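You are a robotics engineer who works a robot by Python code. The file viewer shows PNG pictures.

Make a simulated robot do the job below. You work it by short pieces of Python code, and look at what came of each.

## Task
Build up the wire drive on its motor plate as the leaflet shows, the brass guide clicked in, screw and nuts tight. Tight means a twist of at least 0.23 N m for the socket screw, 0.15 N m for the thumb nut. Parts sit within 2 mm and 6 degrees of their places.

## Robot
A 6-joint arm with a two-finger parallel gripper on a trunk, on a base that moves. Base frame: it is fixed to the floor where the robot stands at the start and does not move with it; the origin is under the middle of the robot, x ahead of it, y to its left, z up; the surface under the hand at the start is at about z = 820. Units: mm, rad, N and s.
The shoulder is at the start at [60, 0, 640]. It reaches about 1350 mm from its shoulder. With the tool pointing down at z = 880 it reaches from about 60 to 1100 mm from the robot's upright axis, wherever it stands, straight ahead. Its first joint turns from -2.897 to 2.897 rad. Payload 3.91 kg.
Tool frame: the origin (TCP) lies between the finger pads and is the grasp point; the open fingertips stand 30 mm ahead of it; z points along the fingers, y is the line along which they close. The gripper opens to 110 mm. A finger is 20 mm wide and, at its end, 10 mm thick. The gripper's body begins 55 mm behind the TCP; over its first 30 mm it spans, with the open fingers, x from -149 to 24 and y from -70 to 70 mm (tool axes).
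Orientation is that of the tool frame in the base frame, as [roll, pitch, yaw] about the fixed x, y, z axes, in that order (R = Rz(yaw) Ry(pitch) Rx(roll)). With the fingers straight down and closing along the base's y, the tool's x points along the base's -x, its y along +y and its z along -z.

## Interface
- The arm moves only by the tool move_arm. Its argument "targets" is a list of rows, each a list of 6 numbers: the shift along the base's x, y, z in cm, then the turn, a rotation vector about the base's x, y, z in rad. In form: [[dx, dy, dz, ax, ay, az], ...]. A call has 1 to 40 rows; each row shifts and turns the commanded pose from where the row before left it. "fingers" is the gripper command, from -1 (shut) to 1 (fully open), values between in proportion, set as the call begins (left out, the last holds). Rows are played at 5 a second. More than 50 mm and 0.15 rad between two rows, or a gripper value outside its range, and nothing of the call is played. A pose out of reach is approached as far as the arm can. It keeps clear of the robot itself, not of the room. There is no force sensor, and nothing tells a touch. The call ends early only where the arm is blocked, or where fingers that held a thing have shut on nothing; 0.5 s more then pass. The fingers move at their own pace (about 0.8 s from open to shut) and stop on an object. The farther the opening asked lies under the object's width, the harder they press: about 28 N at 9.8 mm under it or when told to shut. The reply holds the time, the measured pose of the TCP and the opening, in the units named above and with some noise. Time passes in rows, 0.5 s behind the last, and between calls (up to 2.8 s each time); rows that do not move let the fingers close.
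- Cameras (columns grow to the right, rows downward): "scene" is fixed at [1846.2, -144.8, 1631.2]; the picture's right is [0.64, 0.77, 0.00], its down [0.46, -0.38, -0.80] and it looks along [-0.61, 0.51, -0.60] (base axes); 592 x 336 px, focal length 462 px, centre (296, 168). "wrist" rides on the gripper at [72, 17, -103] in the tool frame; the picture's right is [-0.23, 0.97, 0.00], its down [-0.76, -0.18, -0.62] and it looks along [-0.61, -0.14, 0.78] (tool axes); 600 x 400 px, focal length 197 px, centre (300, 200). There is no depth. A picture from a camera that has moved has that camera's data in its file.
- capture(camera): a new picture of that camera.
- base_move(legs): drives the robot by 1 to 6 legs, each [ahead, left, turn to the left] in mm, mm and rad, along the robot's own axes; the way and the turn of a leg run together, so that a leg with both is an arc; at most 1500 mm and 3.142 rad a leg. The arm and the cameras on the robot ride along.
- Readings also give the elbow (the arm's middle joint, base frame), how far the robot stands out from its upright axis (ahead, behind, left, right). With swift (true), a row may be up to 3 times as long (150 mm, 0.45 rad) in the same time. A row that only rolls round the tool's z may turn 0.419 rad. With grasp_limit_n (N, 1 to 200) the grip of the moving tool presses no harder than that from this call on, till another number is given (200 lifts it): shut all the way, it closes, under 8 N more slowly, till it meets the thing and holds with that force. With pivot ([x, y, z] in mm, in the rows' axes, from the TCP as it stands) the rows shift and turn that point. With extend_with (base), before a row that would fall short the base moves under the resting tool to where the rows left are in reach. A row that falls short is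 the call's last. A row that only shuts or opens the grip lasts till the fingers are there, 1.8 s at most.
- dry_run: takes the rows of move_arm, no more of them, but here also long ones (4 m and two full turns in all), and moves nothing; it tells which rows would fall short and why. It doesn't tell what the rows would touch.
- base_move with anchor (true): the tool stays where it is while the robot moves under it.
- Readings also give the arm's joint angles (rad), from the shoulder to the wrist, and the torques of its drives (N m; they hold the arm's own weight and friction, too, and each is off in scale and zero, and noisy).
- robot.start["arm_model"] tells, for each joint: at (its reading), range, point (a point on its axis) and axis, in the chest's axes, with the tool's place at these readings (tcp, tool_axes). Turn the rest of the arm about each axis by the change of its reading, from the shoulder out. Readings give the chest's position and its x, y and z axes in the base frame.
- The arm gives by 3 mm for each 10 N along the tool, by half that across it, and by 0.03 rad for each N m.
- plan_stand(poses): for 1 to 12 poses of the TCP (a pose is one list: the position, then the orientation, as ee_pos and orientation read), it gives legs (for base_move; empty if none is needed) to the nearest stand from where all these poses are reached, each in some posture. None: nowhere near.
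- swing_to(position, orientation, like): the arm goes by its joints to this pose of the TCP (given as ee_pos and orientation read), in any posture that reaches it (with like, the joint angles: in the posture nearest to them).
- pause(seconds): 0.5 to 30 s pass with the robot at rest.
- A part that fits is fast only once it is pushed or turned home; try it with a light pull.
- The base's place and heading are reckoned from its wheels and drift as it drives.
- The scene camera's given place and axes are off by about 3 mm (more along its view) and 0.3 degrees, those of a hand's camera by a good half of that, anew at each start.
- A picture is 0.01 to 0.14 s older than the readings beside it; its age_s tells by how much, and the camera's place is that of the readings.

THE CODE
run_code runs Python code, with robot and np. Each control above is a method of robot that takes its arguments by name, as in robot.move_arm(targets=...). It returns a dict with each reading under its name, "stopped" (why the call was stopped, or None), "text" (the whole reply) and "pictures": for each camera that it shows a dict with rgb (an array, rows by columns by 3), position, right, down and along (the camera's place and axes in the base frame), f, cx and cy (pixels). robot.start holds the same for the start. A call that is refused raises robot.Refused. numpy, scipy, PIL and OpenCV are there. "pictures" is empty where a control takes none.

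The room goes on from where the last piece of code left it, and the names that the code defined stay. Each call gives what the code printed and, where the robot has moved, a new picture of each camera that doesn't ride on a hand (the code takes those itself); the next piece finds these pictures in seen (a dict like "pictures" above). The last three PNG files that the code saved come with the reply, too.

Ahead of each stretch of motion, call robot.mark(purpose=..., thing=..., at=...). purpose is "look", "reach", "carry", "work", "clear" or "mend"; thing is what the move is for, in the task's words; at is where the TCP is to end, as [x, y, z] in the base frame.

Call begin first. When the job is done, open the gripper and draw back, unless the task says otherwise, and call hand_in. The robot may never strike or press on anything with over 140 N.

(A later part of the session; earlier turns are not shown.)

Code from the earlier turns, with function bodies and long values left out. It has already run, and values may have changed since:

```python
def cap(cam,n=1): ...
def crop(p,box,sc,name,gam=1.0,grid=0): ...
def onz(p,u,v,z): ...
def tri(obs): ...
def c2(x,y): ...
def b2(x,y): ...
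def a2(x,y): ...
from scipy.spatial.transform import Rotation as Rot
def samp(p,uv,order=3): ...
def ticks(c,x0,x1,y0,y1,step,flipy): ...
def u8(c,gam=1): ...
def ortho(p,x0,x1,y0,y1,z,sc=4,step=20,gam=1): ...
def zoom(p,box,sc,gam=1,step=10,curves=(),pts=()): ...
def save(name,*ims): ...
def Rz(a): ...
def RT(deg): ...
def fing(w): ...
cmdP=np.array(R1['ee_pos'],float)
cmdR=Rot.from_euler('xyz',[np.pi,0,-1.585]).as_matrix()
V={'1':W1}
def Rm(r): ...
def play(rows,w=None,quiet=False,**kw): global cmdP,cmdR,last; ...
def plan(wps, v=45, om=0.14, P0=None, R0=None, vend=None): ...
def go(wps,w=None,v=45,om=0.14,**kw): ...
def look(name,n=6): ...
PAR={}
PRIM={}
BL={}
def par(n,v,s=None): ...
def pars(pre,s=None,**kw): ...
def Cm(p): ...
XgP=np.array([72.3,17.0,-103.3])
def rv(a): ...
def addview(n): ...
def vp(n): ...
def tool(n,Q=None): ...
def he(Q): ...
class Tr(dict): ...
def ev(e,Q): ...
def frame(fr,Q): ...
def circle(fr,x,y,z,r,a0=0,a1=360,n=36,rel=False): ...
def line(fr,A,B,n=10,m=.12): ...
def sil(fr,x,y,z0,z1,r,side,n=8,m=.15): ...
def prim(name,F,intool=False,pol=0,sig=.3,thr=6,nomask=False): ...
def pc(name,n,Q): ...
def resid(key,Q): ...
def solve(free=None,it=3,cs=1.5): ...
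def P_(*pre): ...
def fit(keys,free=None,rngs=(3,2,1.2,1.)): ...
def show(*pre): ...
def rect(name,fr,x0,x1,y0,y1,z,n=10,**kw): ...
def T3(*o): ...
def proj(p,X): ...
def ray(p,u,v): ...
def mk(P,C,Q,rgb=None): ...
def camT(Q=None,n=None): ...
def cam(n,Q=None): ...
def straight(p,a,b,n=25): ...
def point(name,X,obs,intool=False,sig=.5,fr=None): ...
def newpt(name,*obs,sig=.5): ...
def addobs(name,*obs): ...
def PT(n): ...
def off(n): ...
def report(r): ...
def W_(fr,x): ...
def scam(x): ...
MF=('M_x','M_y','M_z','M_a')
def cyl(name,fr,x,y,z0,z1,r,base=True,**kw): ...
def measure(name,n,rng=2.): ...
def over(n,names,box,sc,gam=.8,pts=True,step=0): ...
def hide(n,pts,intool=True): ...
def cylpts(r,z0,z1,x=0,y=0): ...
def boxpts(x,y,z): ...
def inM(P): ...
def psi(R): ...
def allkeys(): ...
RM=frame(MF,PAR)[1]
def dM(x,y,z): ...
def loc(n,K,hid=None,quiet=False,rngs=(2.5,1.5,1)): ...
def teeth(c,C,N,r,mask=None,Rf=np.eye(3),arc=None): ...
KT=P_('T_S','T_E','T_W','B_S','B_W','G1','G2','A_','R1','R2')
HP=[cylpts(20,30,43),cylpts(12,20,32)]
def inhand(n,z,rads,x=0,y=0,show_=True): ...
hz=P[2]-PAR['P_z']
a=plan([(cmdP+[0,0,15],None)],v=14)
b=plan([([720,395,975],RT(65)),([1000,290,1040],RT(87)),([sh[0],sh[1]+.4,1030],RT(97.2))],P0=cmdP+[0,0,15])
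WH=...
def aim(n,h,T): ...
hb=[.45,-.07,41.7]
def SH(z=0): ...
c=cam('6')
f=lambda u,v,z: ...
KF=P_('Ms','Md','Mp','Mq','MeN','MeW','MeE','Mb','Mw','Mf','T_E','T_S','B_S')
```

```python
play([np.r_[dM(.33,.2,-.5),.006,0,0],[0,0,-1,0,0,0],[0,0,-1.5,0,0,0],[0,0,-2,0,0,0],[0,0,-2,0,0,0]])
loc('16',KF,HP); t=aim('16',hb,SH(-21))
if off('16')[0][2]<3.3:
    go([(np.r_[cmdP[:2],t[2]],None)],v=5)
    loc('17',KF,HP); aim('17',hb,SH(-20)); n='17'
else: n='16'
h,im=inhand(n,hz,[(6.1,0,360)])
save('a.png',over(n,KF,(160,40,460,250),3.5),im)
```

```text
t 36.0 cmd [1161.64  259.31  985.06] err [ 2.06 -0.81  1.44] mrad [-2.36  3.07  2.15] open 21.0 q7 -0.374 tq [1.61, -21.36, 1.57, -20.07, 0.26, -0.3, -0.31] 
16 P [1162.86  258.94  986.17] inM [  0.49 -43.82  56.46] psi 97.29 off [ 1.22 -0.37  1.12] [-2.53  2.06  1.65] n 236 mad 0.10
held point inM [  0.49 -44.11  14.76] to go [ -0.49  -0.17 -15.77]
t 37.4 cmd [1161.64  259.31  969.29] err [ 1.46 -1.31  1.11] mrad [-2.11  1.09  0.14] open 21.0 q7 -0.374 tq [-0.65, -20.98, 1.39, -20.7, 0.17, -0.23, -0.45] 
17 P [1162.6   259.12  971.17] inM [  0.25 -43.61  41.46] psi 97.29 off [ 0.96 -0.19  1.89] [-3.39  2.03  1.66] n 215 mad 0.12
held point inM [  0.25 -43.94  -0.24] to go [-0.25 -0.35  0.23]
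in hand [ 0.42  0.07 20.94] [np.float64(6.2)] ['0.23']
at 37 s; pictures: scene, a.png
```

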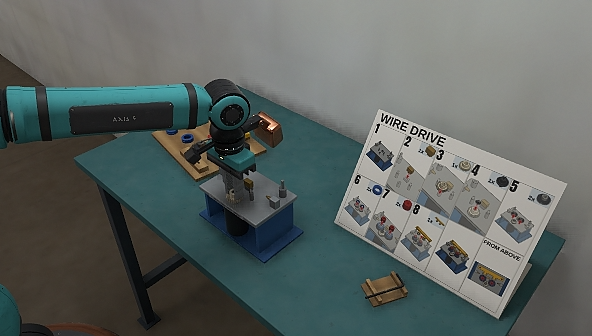

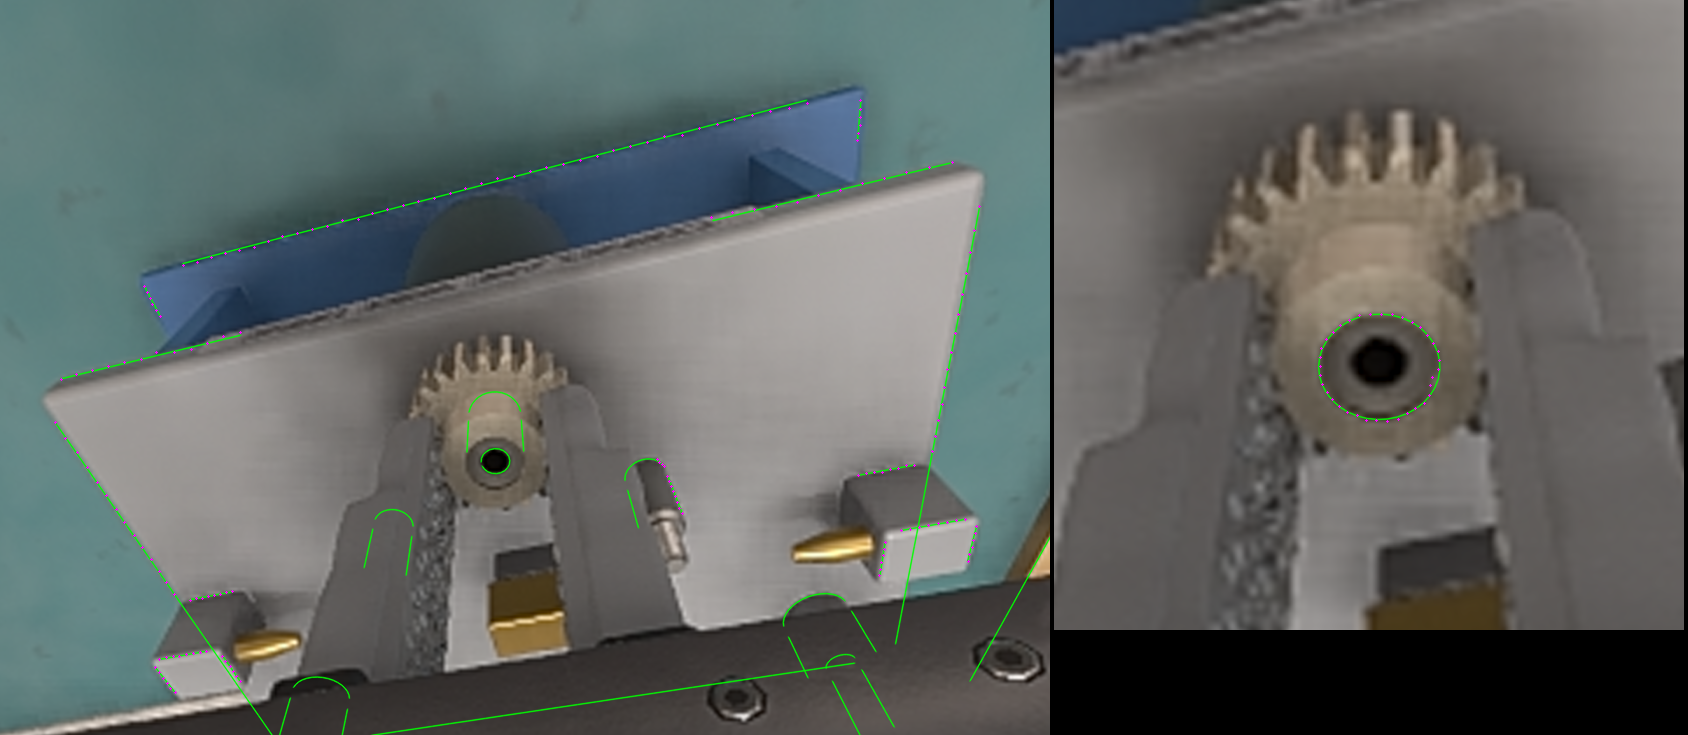

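```python
robot.mark(purpose='clear',thing='white pinion',at=[1162,259,1015])
play([[0]*6,[0]*6],w=32)
robot.mark(purpose='reach',thing='socket screw',at=[822.6,317,879.5])
go([(cmdP+[0,0,42],None),([1020,275,1015],RT(135)),([860,310,950],RT(175)),([822.2,318.2,912],RT(183))])
loc('18',KT)
fit([('S_w','18')],rngs=(1.5,1))
pars('S_',t=(6,1),hr=(5,.2)); prim('S_h',circle(None,'S_x','S_y','S_z+S_t','S_hr'),thr=4)
show('he','S_','T_'); print(off('18'))
save('a.png',over('18',KT+['S_w','S_h'],(50,0,500,240),3),over('18',['S_w','S_h'],(280,125,325,170),10))
```

```text
t 38.2 cmd [1161.64  259.31  969.29] err [ 1.16 -1.11  1.01] mrad [-4.34  2.82  0.14] open 31.9 q7 -0.372 tq [0.47, -21.2, 1.73, -21.15, 0.42, -0.22, -0.34] 
t 42.2 cmd [822.2 318.2 912. ] err [ 0.2 -2.3  1.9] mrad [-0.51  1.98 -0.36] open 31.9 q7 -1.283 tq [0.81, -30.19, 2.5, -19.92, 0.59, 0.01, -0.45] 
18 P [822.87 317.51 913.49] inM [-329.47   56.97  -16.22] psi -177.01 off [ 0.67 -0.69  1.49] [-1.56  1.49 -0.24] n 215 mad 0.07
he0=-1.15(0.16)  he3=0.95(0.40)  he1=-1.46(0.13)  he4=0.70(0.46)  he2=1.96(0.60)  he5=0.98(0.63)  T_x=626.67(0.22)  T_y=290.26(0.24)  T_z=831.15(0.62)  T_a=-2.36(0.04)  T_L=299.54(0.19)  T_W=235.25(19.95)  S_x=822.63(0.17)  S_y=317.06(0.16)  S_z=848.58(0.63)  S_r=9.05(0.02)  S_t=6.00(0.00)  S_hr=5.00(0.00)
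(array([ 0.59, -1.13,  1.54]), array([-1.38,  1.09, -0.35]))
at 42 s; pictures: scene, a.png
```

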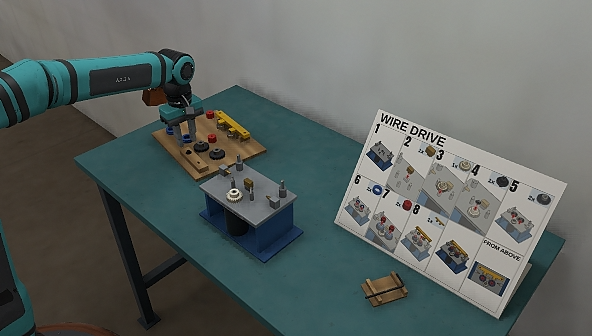

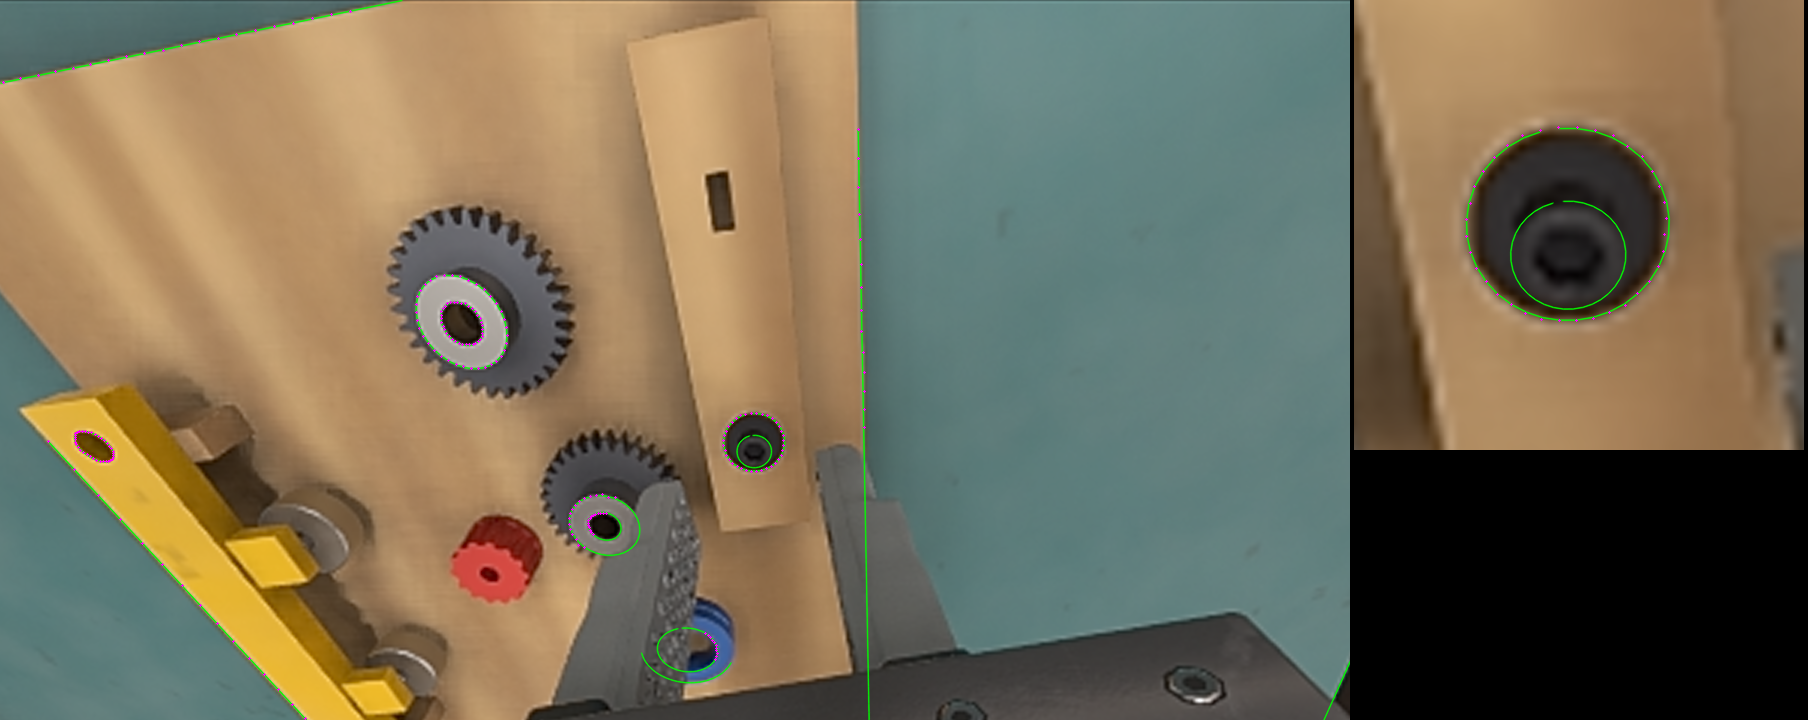

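```python
def aim(n,h,T):
    P,R=tool(n); d=np.array(T)-(P+R@np.array(h)); print('  point inM',inM(P+R@np.array(h)),'to go (M)',RM.T@d); return V[n]['cmdP']+d
go([(aim('18',[0,0,30],PT('S_')+[0,0,1.2]),None)],v=14,w=24)
loc('19',KT+['S_w']); solve()
t=aim('19',[0,0,30],PT('S_')+[0,0,.8]); show('he','fg','S_')
save('a.png',over('19',KT+['S_w','S_h'],(50,0,500,240),2.5),over('19',['S_w','S_h'],(265,135,335,195),9))
```

```text
point inM [-329.71   56.73  -46.13] to go (M) [ -0.13   0.04 -33.76]
t 43.5 cmd [822.07 318.23 878.24] err [ 2.63 -1.53  0.96] mrad [-1.64  0.92 -0.36] open 23.9 q7 -1.285 tq [1.19, -29.05, 0.5, -20.76, 0.42, -0.13, -0.45] 
19 P [823.73 316.97 879.99] inM [-328.75   56.55  -49.69] psi -177.00 off [ 1.67 -1.25  1.75] [-1.93  0.32 -0.07] n 236 mad 0.07
  point inM [-328.68   56.48  -79.61] to go (M) [-1.11  0.3  -0.77]
he0=-1.21(0.15)  he3=0.92(0.37)  he1=-1.50(0.12)  he4=0.71(0.43)  he2=2.06(0.59)  he5=0.96(0.63)  fgw=9.83(0.16)  fgz=29.84(0.48)  fgo=0.73(0.18)  S_x=822.72(0.15)  S_y=317.07(0.15)  S_z=848.41(0.61)  S_r=9.06(0.02)  S_t=6.00(1.00)  S_hr=5.00(0.20)
at 43 s; pictures: scene, a.png
```

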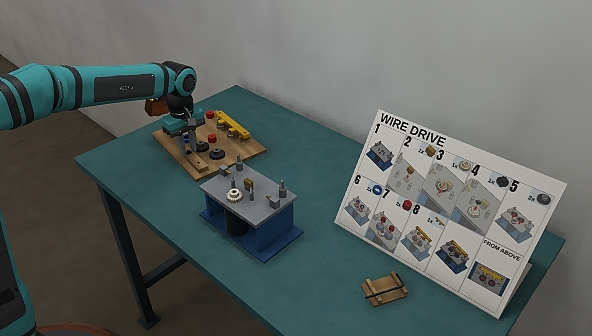

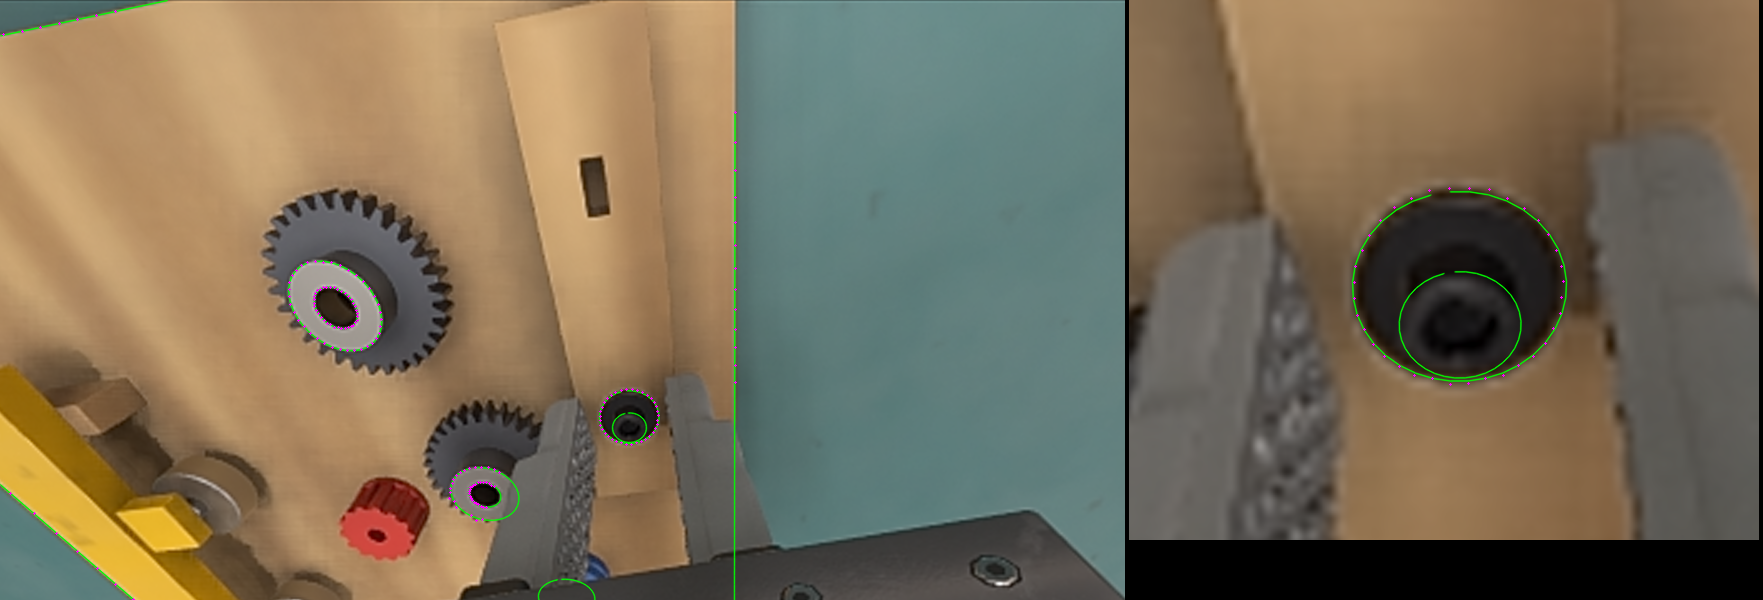

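```python
play([np.r_[t-cmdP,0,0,0],[0]*6,[0]*6],w=0)
HS=[cylpts(10.5,22,34)]
loc('20',KT,HS); P,R=tool('20'); sz=P[2]-PAR['S_z']; print('washer top below tcp',sz)
h,im0=inhand('20',sz,[(9.06,-35,35),(9.06,150,210)])
assert 7<last['opening']<12
robot.mark(purpose='carry',thing='socket screw',at=[1162.4,258.4,983])
a=plan([(cmdP+[0,0,22],None)],v=12)
b=plan([([880,305,990],RT(200)),([1020,275,1030],RT(220)),(SH()*[1,1,0]+[-.8,.3,1015],RT(238))],P0=cmdP+[0,0,22])
rows=np.vstack([a,b]); print(robot.dry_run(targets=(np.vstack([rows,[[0,0,-25,0,0,0]],[[0,0,0,0,0,-1.4]]*4])*[.1,.1,.1,1,1,1]).tolist())['text'])
play(rows)
KB=P_('Msh','Md','Mp','Mq','MeS','MeW','MeE','T_E','B_S')
WH.append([W_(MF,q) for q in cylpts(19,0,10.5,0,-44.3)])
loc('21',KB,HS)
h,im=inhand('21',sz,[(9.06,-35,35),(9.06,150,210)])
save('a.png',over('21',KB,(100,0,500,250),4.5)); save('b.png',im0,im,zoom(cap('scene',8),(215,155,255,205),12))
```

```text
t 44.2 cmd [820.93 318.39 877.47] err [ 2.07 -1.29  1.73] mrad [-3.53 -1.19  1.64] open 16.5 q7 -1.281 tq [1.08, -30.02, 1.2, -21.61, 0.54, -0.15, -0.47] 
20 P [822.65 317.11 879.43] inM [-329.85   56.83  -50.17] psi -177.03 off [ 1.72 -1.27  1.96] [-3.01 -1.03 -0.48] n 217 mad 0.07
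washer top below tcp 31.012710500924527
in hand [-0.93  0.13 31.01] [np.float64(9.21), np.float64(9.21)] ['0.13', '0.16']
Traceback (most recent call last):
  File "code32", line 6, in <module>
    assert 7<last['opening']<12
           ^^^^^^^^^^^^^^^^^^^^
AssertionError
at 44 s; pictures: scene
```

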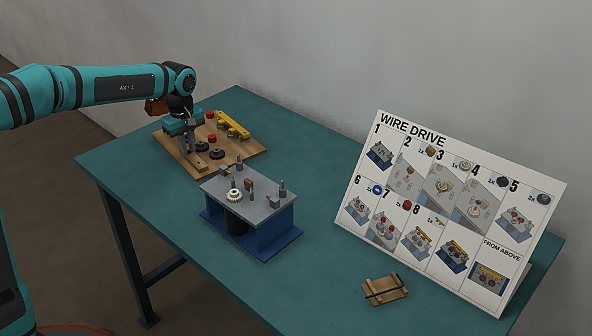

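```python
save('b.png',zoom(cam('20'),(265,135,335,195),12,.6),zoom(cam('19'),(265,135,335,195),12,.6))
save('a.png',over('11',['S_w','S_h'],(105,160,145,195),22,.6))
```

```text
at 44 s; pictures: b.png, a.png
```

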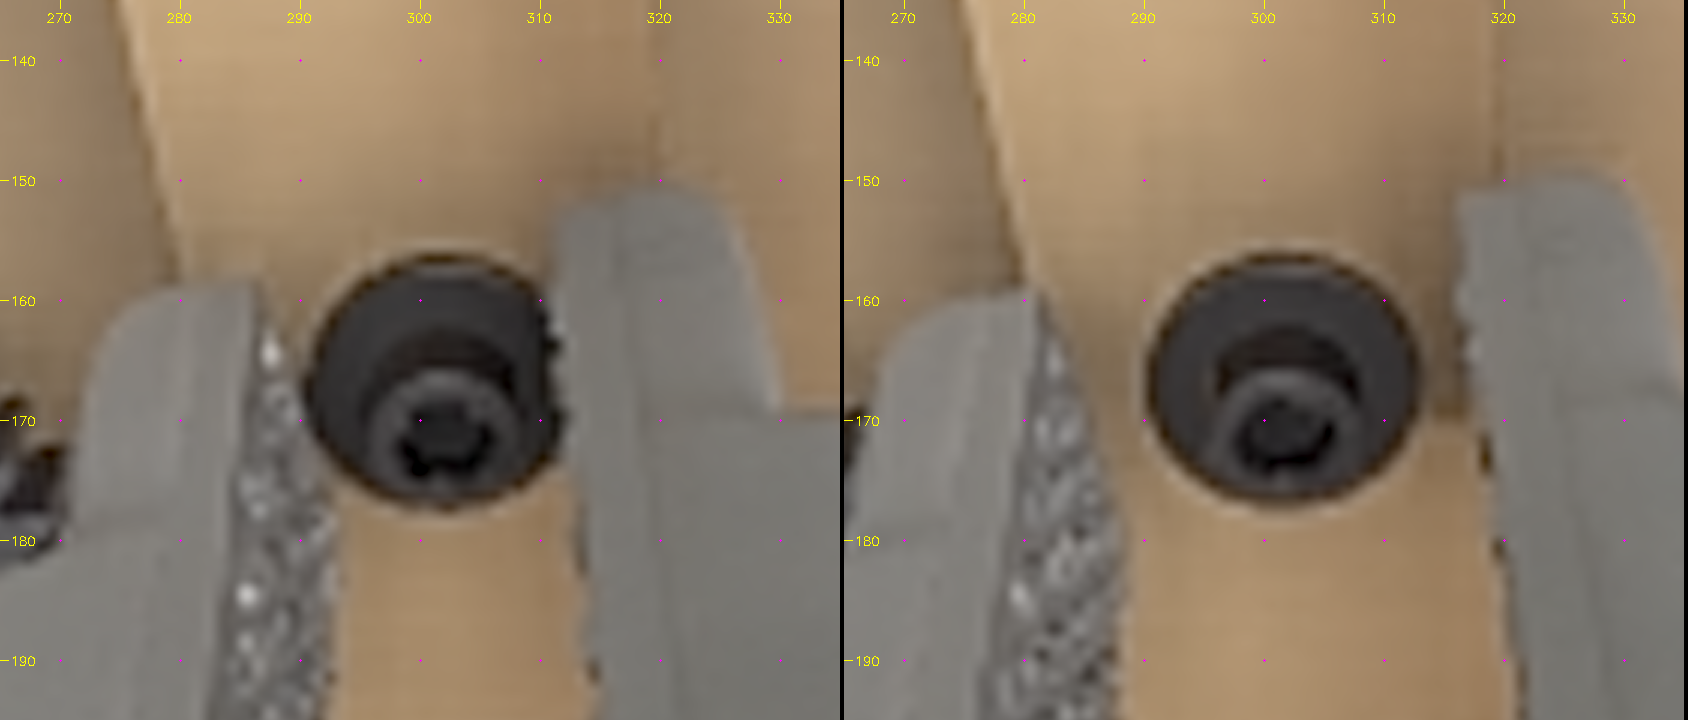

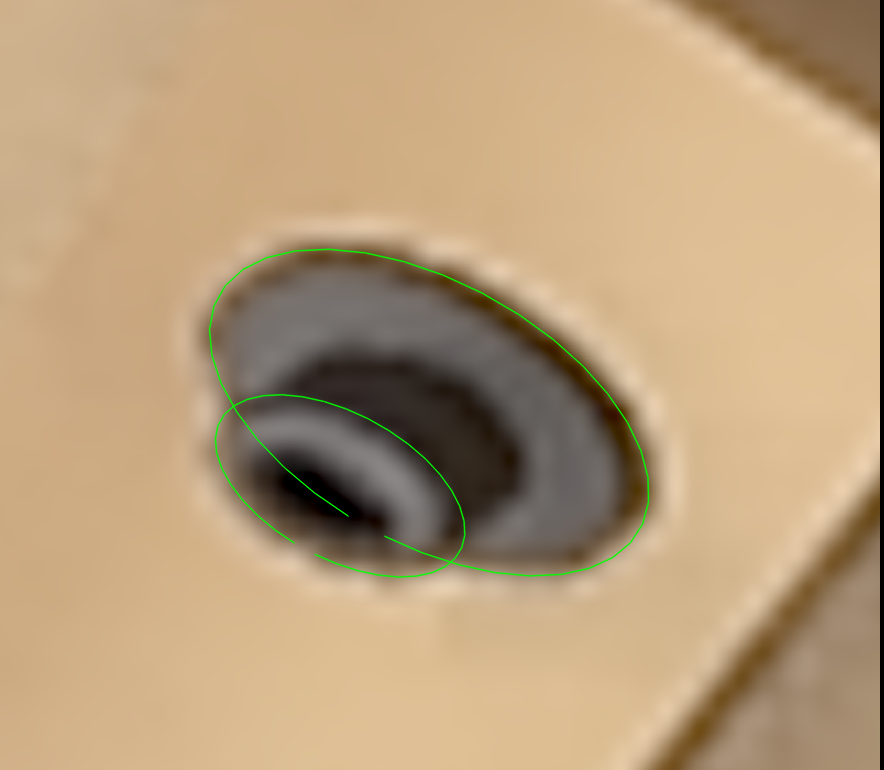

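```python
robot.mark(purpose='mend',thing='socket screw',at=[822.1,317.1,880.5])
play([[0]*6,[-.6,0,1.1,0,0,0]],w=21)
loc('21',KT,HS); P,R=tool('21'); h,im0=inhand('21',P[2]-PAR['S_z'],[(9.06,-35,35),(9.06,150,210)])
d=R@np.r_[h[:2],0]
play([np.r_[d[:2],0,0,0,0],[0]*6,[0]*6],w=0)
loc('22',KT,HS); P,R=tool('22'); sz=P[2]-PAR['S_z']
h,im=inhand('22',sz,[(9.06,-25,25),(9.06,155,205)])
save('b.png',zoom(cam('21'),(265,135,335,195),10,.6),zoom(cam('22'),(265,135,335,195),10,.6))
```

```text
t 45.2 cmd [820.33 318.39 878.57] err [ 0.67 -0.89  1.93] mrad [-3.53 -1.19  1.64] open 20.5 q7 -1.279 tq [0.52, -29.87, 1.49, -20.96, 0.34, 0.08, -0.26] 
21 P [821.54 317.39 879.7 ] inM [-330.92   57.24  -49.9 ] psi -177.01 off [ 1.22 -1.    1.13] [-3.83 -2.13 -0.22] n 204 mad 0.08
in hand [ 0.1   0.5  31.28] [np.float64(9.18), np.float64(9.18)] ['0.16', '0.07']
t 46.1 cmd [820.45 317.89 878.57] err [1.05 0.11 1.53] mrad [-4.53 -1.24  1.64] open 8.9 q7 -1.281 tq [1.87, -29.09, 1.38, -19.94, 0.16, 0.0, -0.43] 
22 P [821.96 317.21 880.43] inM [-330.52   57.02  -49.17] psi -177.03 off [ 1.51 -0.68  1.86] [-5.1  -1.87 -0.52] n 229 mad 0.07
in hand [ 0.3  -0.04 32.01] [np.float64(9.18), np.float64(9.18)] ['0.10', '0.10']
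at 46 s; pictures: scene, b.png
```

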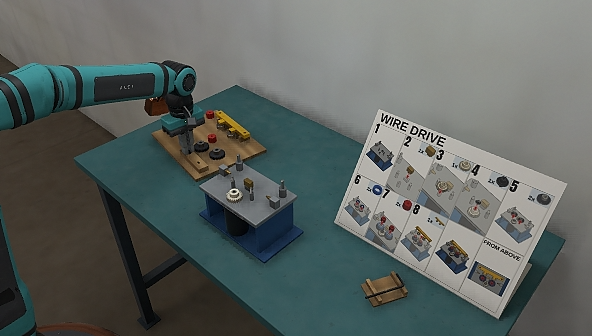

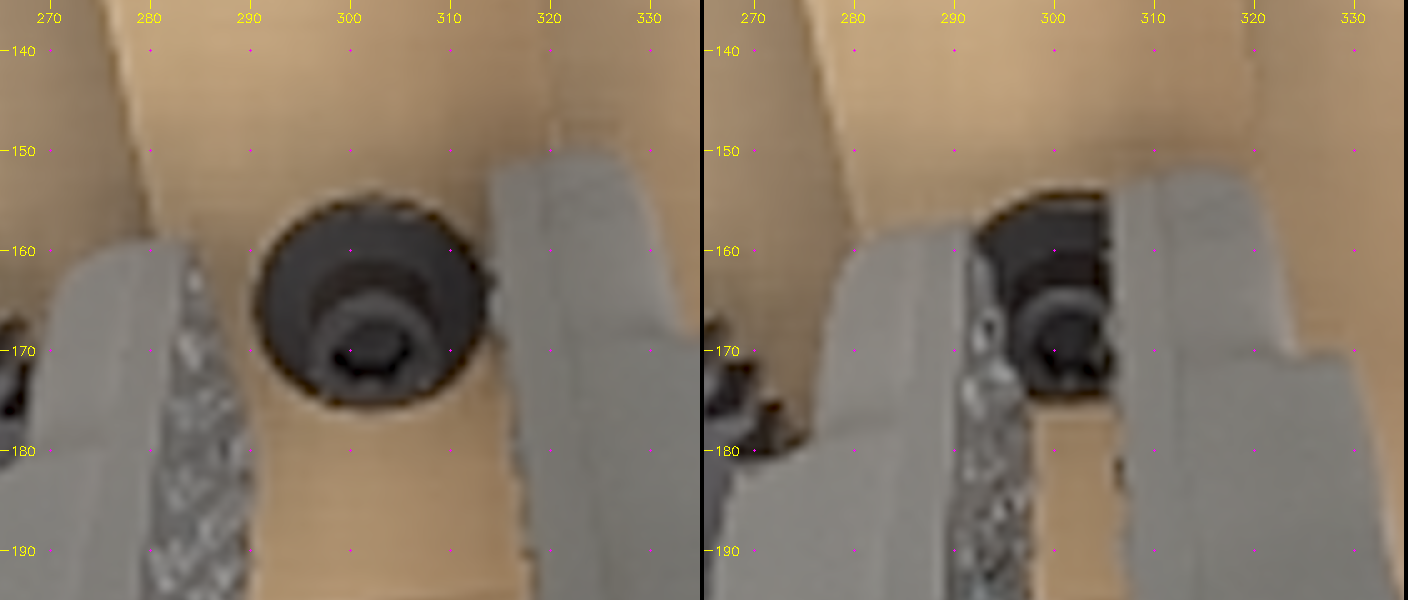

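```python
robot.mark(purpose='carry',thing='socket screw',at=[1162.4,258.4,990])
a=plan([(cmdP+[0,0,22],None)],v=12)
b=plan([([880,305,990],RT(200)),([1020,275,1030],RT(220)),(SH()*[1,1,0]+[-.8,.3,1012],RT(238))],P0=cmdP+[0,0,22])
rows=np.vstack([a,b]); print(robot.dry_run(targets=(np.vstack([rows,[[0,0,-25,0,0,0]],[[0,0,0,0,0,-1.4]]*4])*[.1,.1,.1,1,1,1]).tolist())['text'])
play(rows)
KB=P_('Msh','Md','Mp','Mq','MeS','MeW','MeE','T_E','B_S')
WH.append([W_(MF,q) for q in cylpts(19,0,10.5,0,-44.3)]); PRIM['Msh']['nomask']=True
loc('23',KB,HS)
h,im=inhand('23',sz,[(9.06,-25,25),(9.06,155,205)])
save('a.png',over('23',KB,(100,0,500,250),4.5)); save('b.png',im,zoom(cap('scene',8),(215,155,255,205),12))
```

```text
every row is in reach
t 49.8 cmd [1161.78  258.45 1012.  ] err [0.42 0.05 1.1 ] mrad [-7.21 -2.08 -2.28] open 8.9 q7 -2.827 tq [0.35, -21.35, 1.67, -21.37, 0.25, 0.06, -0.38] 
23 P [1163.31  257.56 1013.15] inM [  0.65 -44.98  83.55] psi -122.05 off [ 1.53 -0.89  1.15] [-5.68 -1.61 -0.94] n 243 mad 0.09
in hand [ 0.32 -0.41 32.01] [np.float64(9.11), np.float64(9.11)] ['0.23', '0.16']
at 50 s; pictures: scene, a.png, b.png
```

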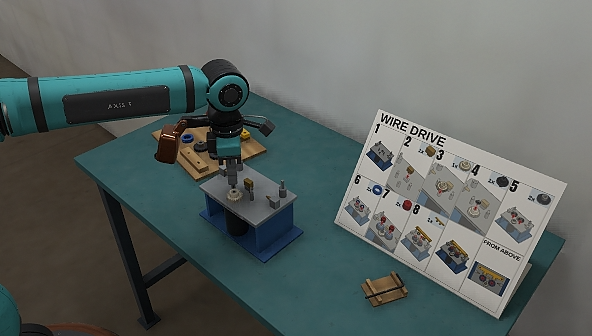

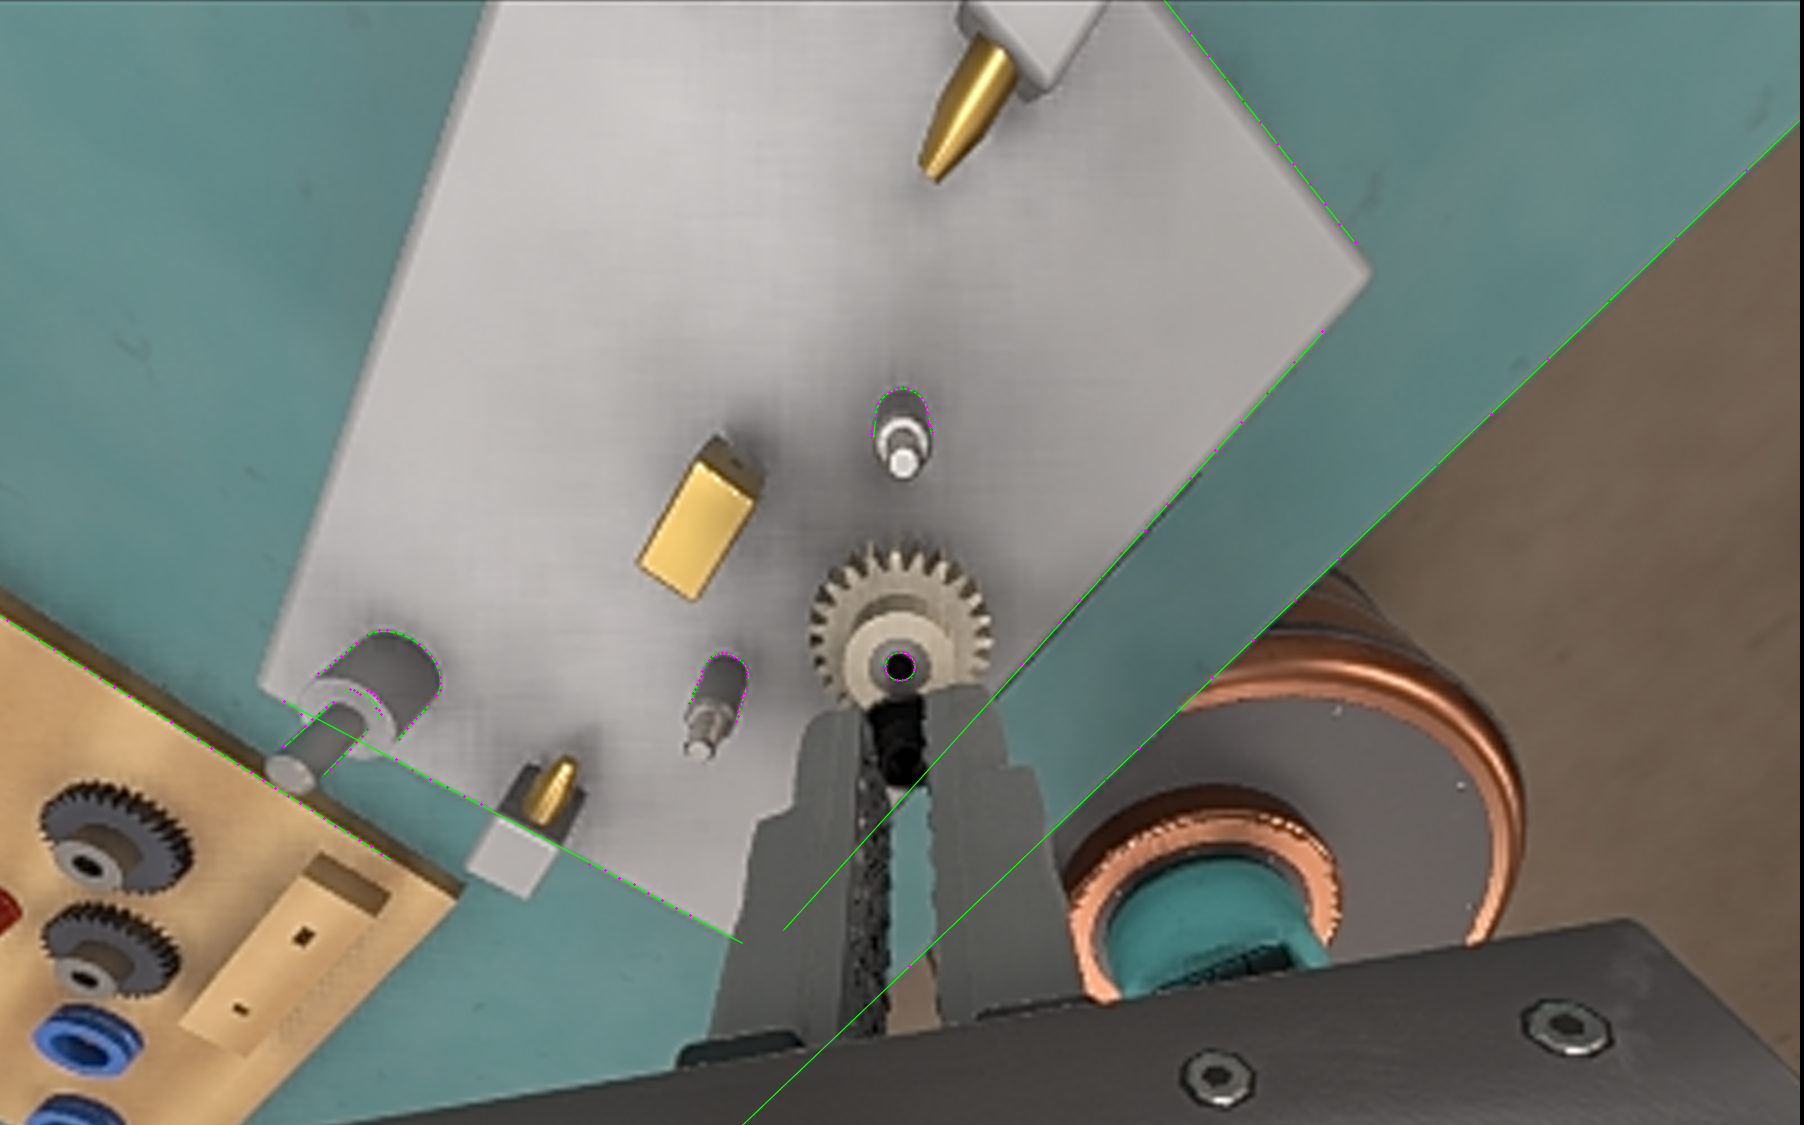

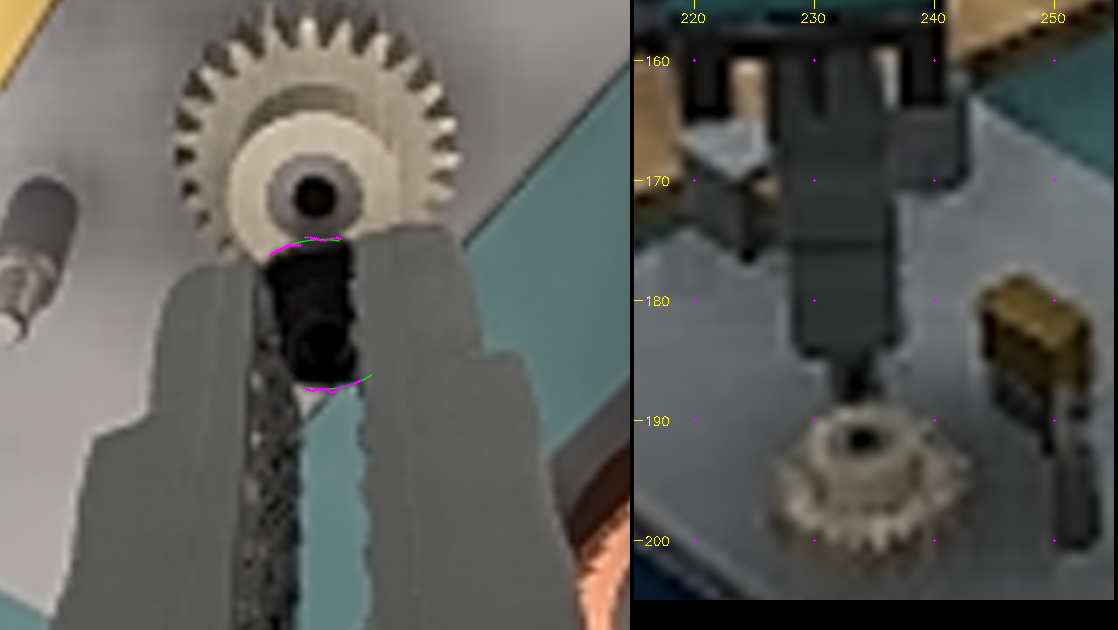

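```python
solve(); hb=[.3,-.05,46]
t=aim('23',hb,SH(4)); 
go([(t+[0,-.2,0],np.array([.004,0,0]))],v=7)
PRIM['Msh']['nomask']=False
loc('24',KB,HS); t=aim('24',hb,SH(1.5))
go([(t,None),(t+[0,0,-5],None)],v=2)
loc('25',KB,HS); aim('25',hb,SH(0))
h,im=inhand('25',sz,[(9.06,-25,25),(9.06,155,205)])
save('b.png',im,zoom(cap('scene',8),(215,155,255,205),12))
```

```text
point inM [  0.71 -44.92  37.46] to go (M) [ -0.71   0.63 -13.47]
t 50.7 cmd [1161.    258.79  998.53] err [ 0.3  -0.99  0.57] mrad [ 3.52  0.71 -1.28] open 8.9 q7 -2.827 tq [1.83, -20.86, 0.65, -21.49, 0.36, 0.21, -0.3] 
24 P [1162.05  258.09  999.88] inM [ -0.39 -44.48  70.2 ] psi -122.06 off [ 1.05 -0.7   1.35] [ 2.81 -0.86 -1.1 ] n 216 mad 0.08
  point inM [ -0.16 -43.91  24.2 ] to go (M) [ 0.16 -0.38 -2.71]
t 52.1 cmd [1161.2   258.44  990.81] err [ 0.5  -0.24  2.29] mrad [ 3.52  0.71 -1.28] open 8.9 q7 -2.827 tq [0.02, -21.26, 1.06, -21.23, 0.17, -0.01, -0.36] 
25 P [1161.76  258.24  992.33] inM [ -0.66 -44.29  62.65] psi -122.06 off [ 0.56 -0.2   1.52] [ 2.32 -0.77 -1.11] n 220 mad 0.09
  point inM [ -0.44 -43.75  16.65] to go (M) [ 0.44 -0.54  3.33]
in hand [ 0.41 -0.26 32.01] [np.float64(9.16), np.float64(9.16)] ['0.30', '0.10']
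at 52 s; pictures: scene, b.png
```

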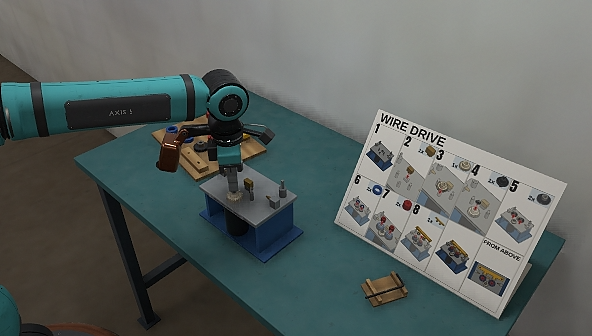

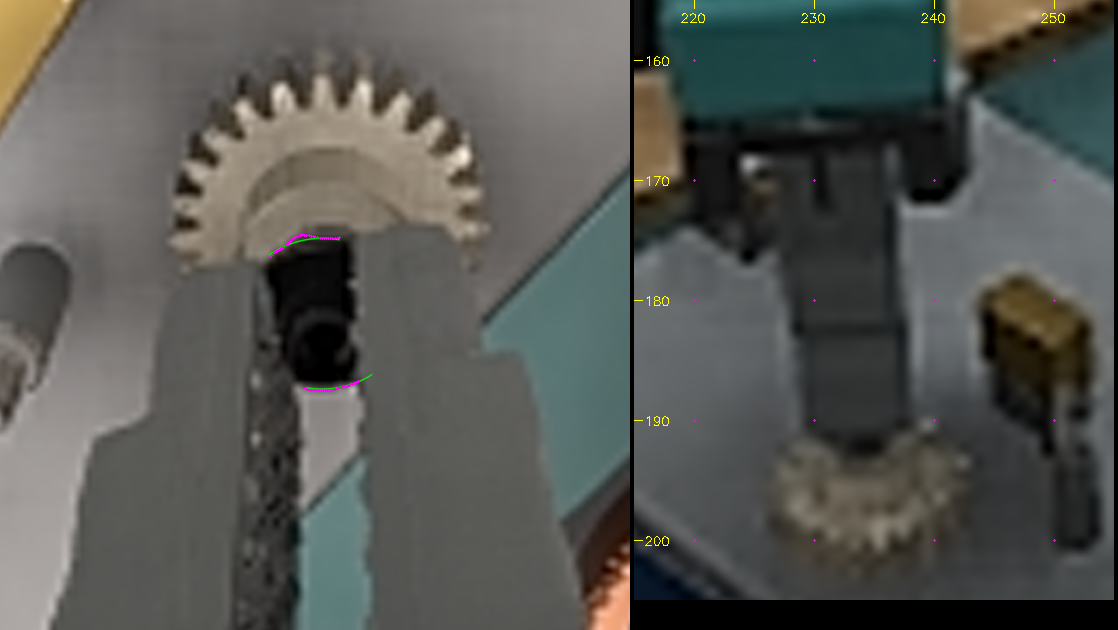

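```python
play([np.r_[dM(.4,-.45,-.3),0,0,0],[0,0,-1.2,0,0,0],[0,0,-1.5,0,0,0],[0,0,-1,0,0,0]])
loc('26',KB,HS); aim('26',hb,SH(0)); n='26'
if off('26')[0][2]<2.2:
    play([[0,0,-1,0,0,0],[0,0,-1.5,0,0,0],[0,0,-1,0,0,0]]); loc('27',KB,HS); aim('27',hb,SH(0)); n='27'
h,im=inhand(n,sz,[(9.06,-25,25),(9.06,155,205)])
save('b.png',im,zoom(cap('scene',8),(215,155,255,205),12))
```

```text
t 53.1 cmd [1161.65  258.04  986.81] err [ 1.75 -1.04  0.49] mrad [ 2.99 -0.13 -1.28] open 8.9 q7 -2.827 tq [0.37, -21.04, 1.56, -20.81, 0.4, 0.13, -0.39] 
26 P [1162.27  257.87  988.36] inM [ -0.2  -44.73  58.67] psi -122.07 off [ 0.62 -0.17  1.54] [ 2.11 -0.54 -1.23] n 216 mad 0.08
  point inM [  0.01 -44.19  12.67] to go (M) [-0.01 -0.1   7.31]
t 53.8 cmd [1161.65  258.04  983.31] err [ 0.95 -0.44  4.39] mrad [5.75 0.51 0.73] open 8.9 q7 -2.831 tq [1.74, -19.62, 1.45, -18.04, -0.33, 0.5, -0.33] 
27 P [1162.    257.76  986.84] inM [ -0.48 -44.8   57.15] psi -122.01 off [ 0.35 -0.28  3.52] [ 3.71  0.35 -0.16] n 214 mad 0.08
  point inM [ -0.3  -44.18  11.16] to go (M) [ 0.3  -0.1   8.83]
in hand [ 0.49 -0.11 32.01] [np.float64(9.13), np.float64(9.13)] ['0.13', '0.14']
at 54 s; pictures: scene, b.png
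```

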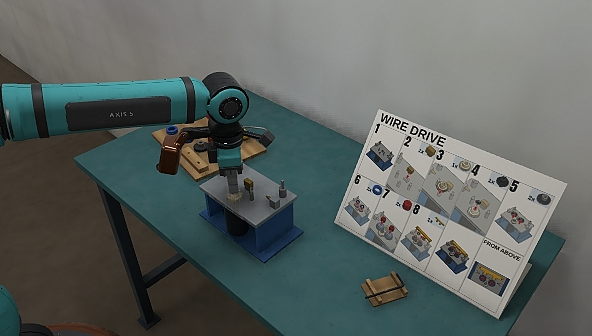

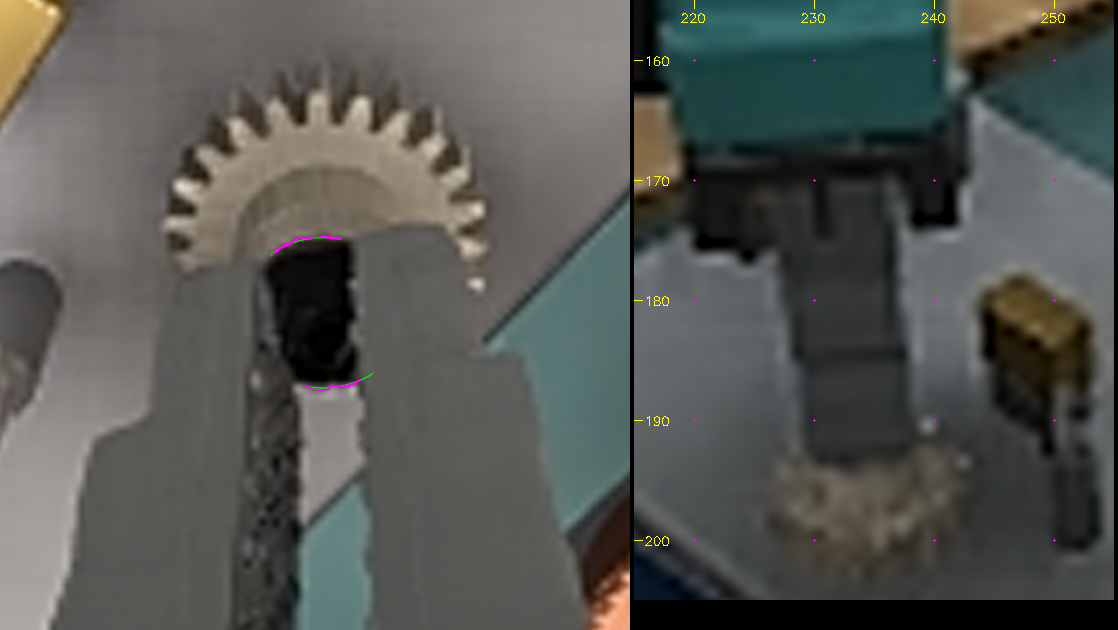

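```python
robot.mark(purpose='work',thing='socket screw',at=[1162.4,258.2,986])
def rollrows(ang,om=.4):
    return plan([(cmdP,np.array([0,0,ang]))],om=om)
def KV(ps=None):
    # plate landmarks that are sound from the camera's present side
    c=inM(cmdP+cmdR@XgP); K=P_('B_S','T_E')+KS
    if c[1]<55: K+=['MeN']
    if c[1]>-66: K+=['MeS']
    if c[1]<-85: K+=P_('Mf','Mb')
    if c[1]<-50: K+=P_('Mw')
    if c[0]>-97: K+=['MeW']
    if c[0]<97: K+=['MeE']
    return K
KS=P_('Md','Mp','Mq')
for k in P_('Mw'): PRIM[k]['nomask']=False; PRIM[k]['m1']=True
_measure=measure
def measure(name,n,rng=2.):
    if PRIM[name].get('m1') and 'mask2' in V[n]:
        m=V[n].pop('mask2'); _measure(name,n,rng); V[n]['mask2']=m
    else: _measure(name,n,rng)
r0=np.r_[dM(.2,.2,0),Rot.from_matrix(RT(236)@cmdR.T).as_rotvec()]
rows=np.vstack([r0,rollrows(-5.6)])
pv=(cmdR@[.4,-.05,0]).tolist()
try: play(rows,pivot=pv)
except robot.Refused as e: print('refused',e); pv=None; play(rows)
if pv: cmdP=cmdP+np.array(pv)-cmdR@[.4,-.05,0]
loc('28',KV(),HS); aim('28',hb,SH(0))
h,im=inhand('28',sz,[(9.06,-25,25),(9.06,155,205)])
save('a.png',over('28',KV(),(100,0,500,250),3),im)
```

```text
t 57.6 cmd [1161.83  258.26  983.31] err [ 1.07 -0.46  1.59] mrad [ 5.12 -1.14 -1.57] open 8.5 q7 2.808 tq [2.62, -20.06, 1.09, -18.86, -0.1, 0.5, -0.45] 
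28 P [1162.26  257.72  985.68] inM [ -0.23 -44.87  55.99] psi -84.29 off [ 0.18 -0.52  2.36] [ 4.17 -1.83  9.81] n 244 mad 0.08
  point inM [ -0.16 -44.39   9.99] to go (M) [0.16 0.11 9.99]
in hand [-0.11  1.67 32.01] [np.float64(9.03), np.float64(9.03)] ['0.54', '0.38']
at 58 s; pictures: scene, a.png
```

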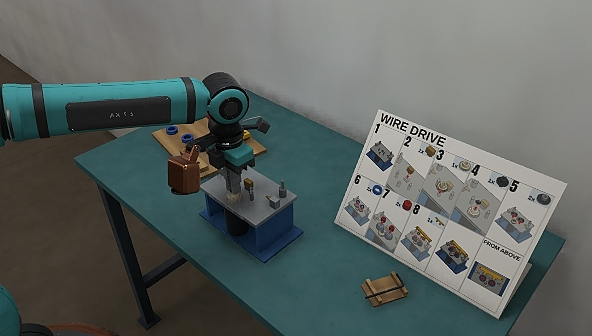

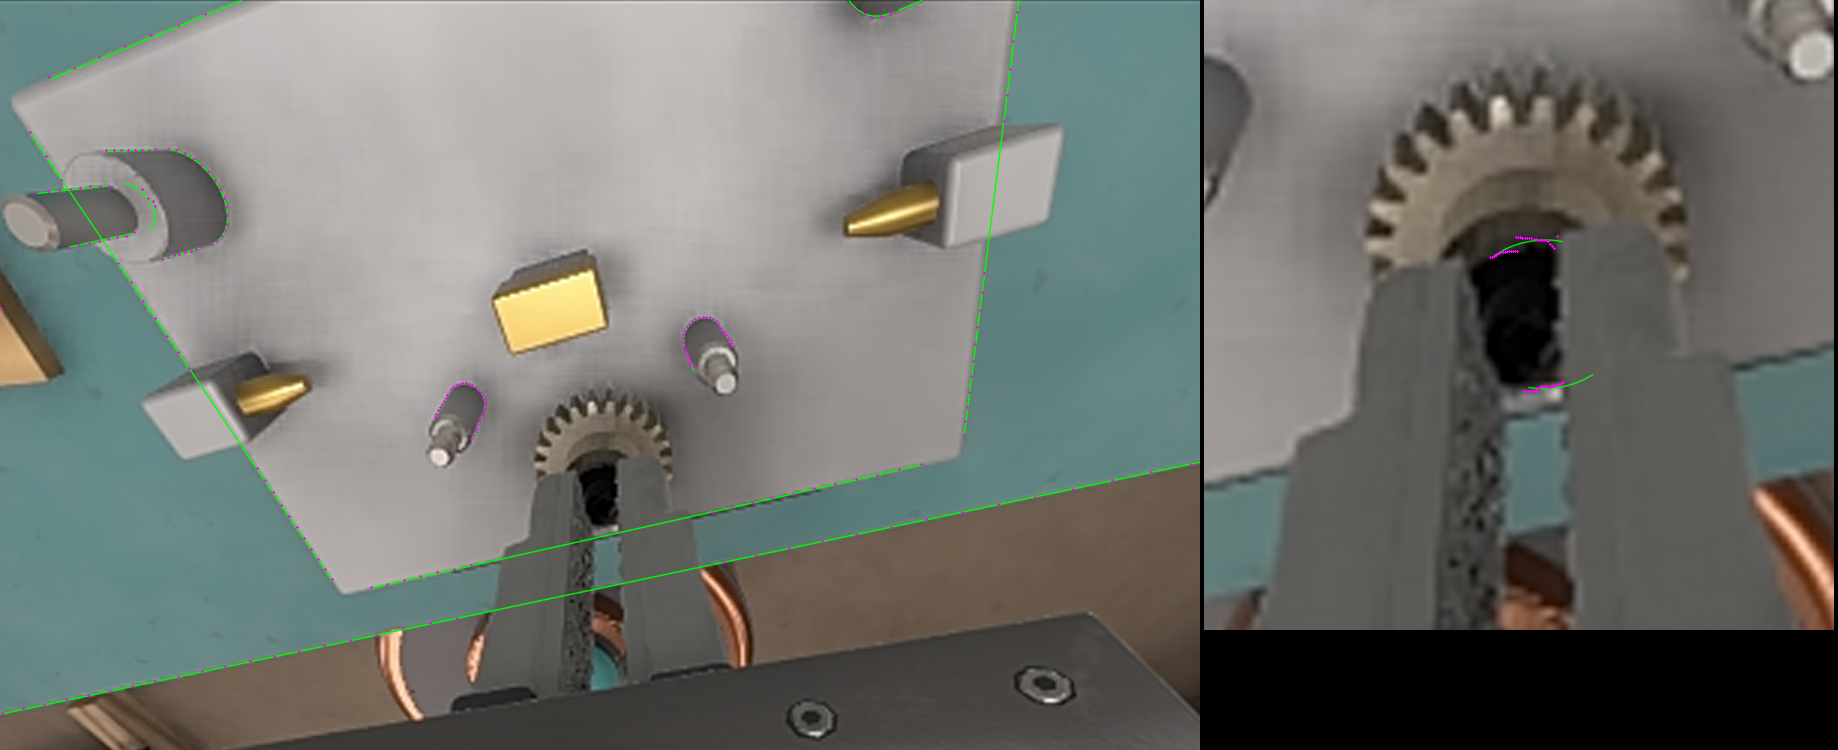

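```python
print(Rot.from_matrix(V['28']['Rc']@cmdR.T).as_rotvec()*1e3, V['28']['age_s'])
def drop(n):
    for k in list(BL):
        if k[1]==n: BL.pop(k)
drop('28'); loc('28',KV(),HS)
print(Rot.from_matrix(V['28']['Rc']@cmdR.T).as_rotvec()*1e3,[robot.capture(camera='wrist')['pictures']['wrist']['age_s'] for i in range(6)])
save('a.png',zoom(cam('27'),(280,140,325,190),14,.45),zoom(cam('28'),(280,140,325,190),14,.45))
```

```text
[ 5.5  -3.73 -1.52] 0.117
28 P [1162.26  257.72  985.66] inM [ -0.23 -44.87  55.98] psi -84.30 off [ 0.18 -0.52  2.35] [ 4.12 -1.77  9.75] n 245 mad 0.08
[ 5.5  -3.73 -1.52] [0.117, 0.117, 0.117, 0.117, 0.117, 0.117]
at 58 s; pictures: a.png
```

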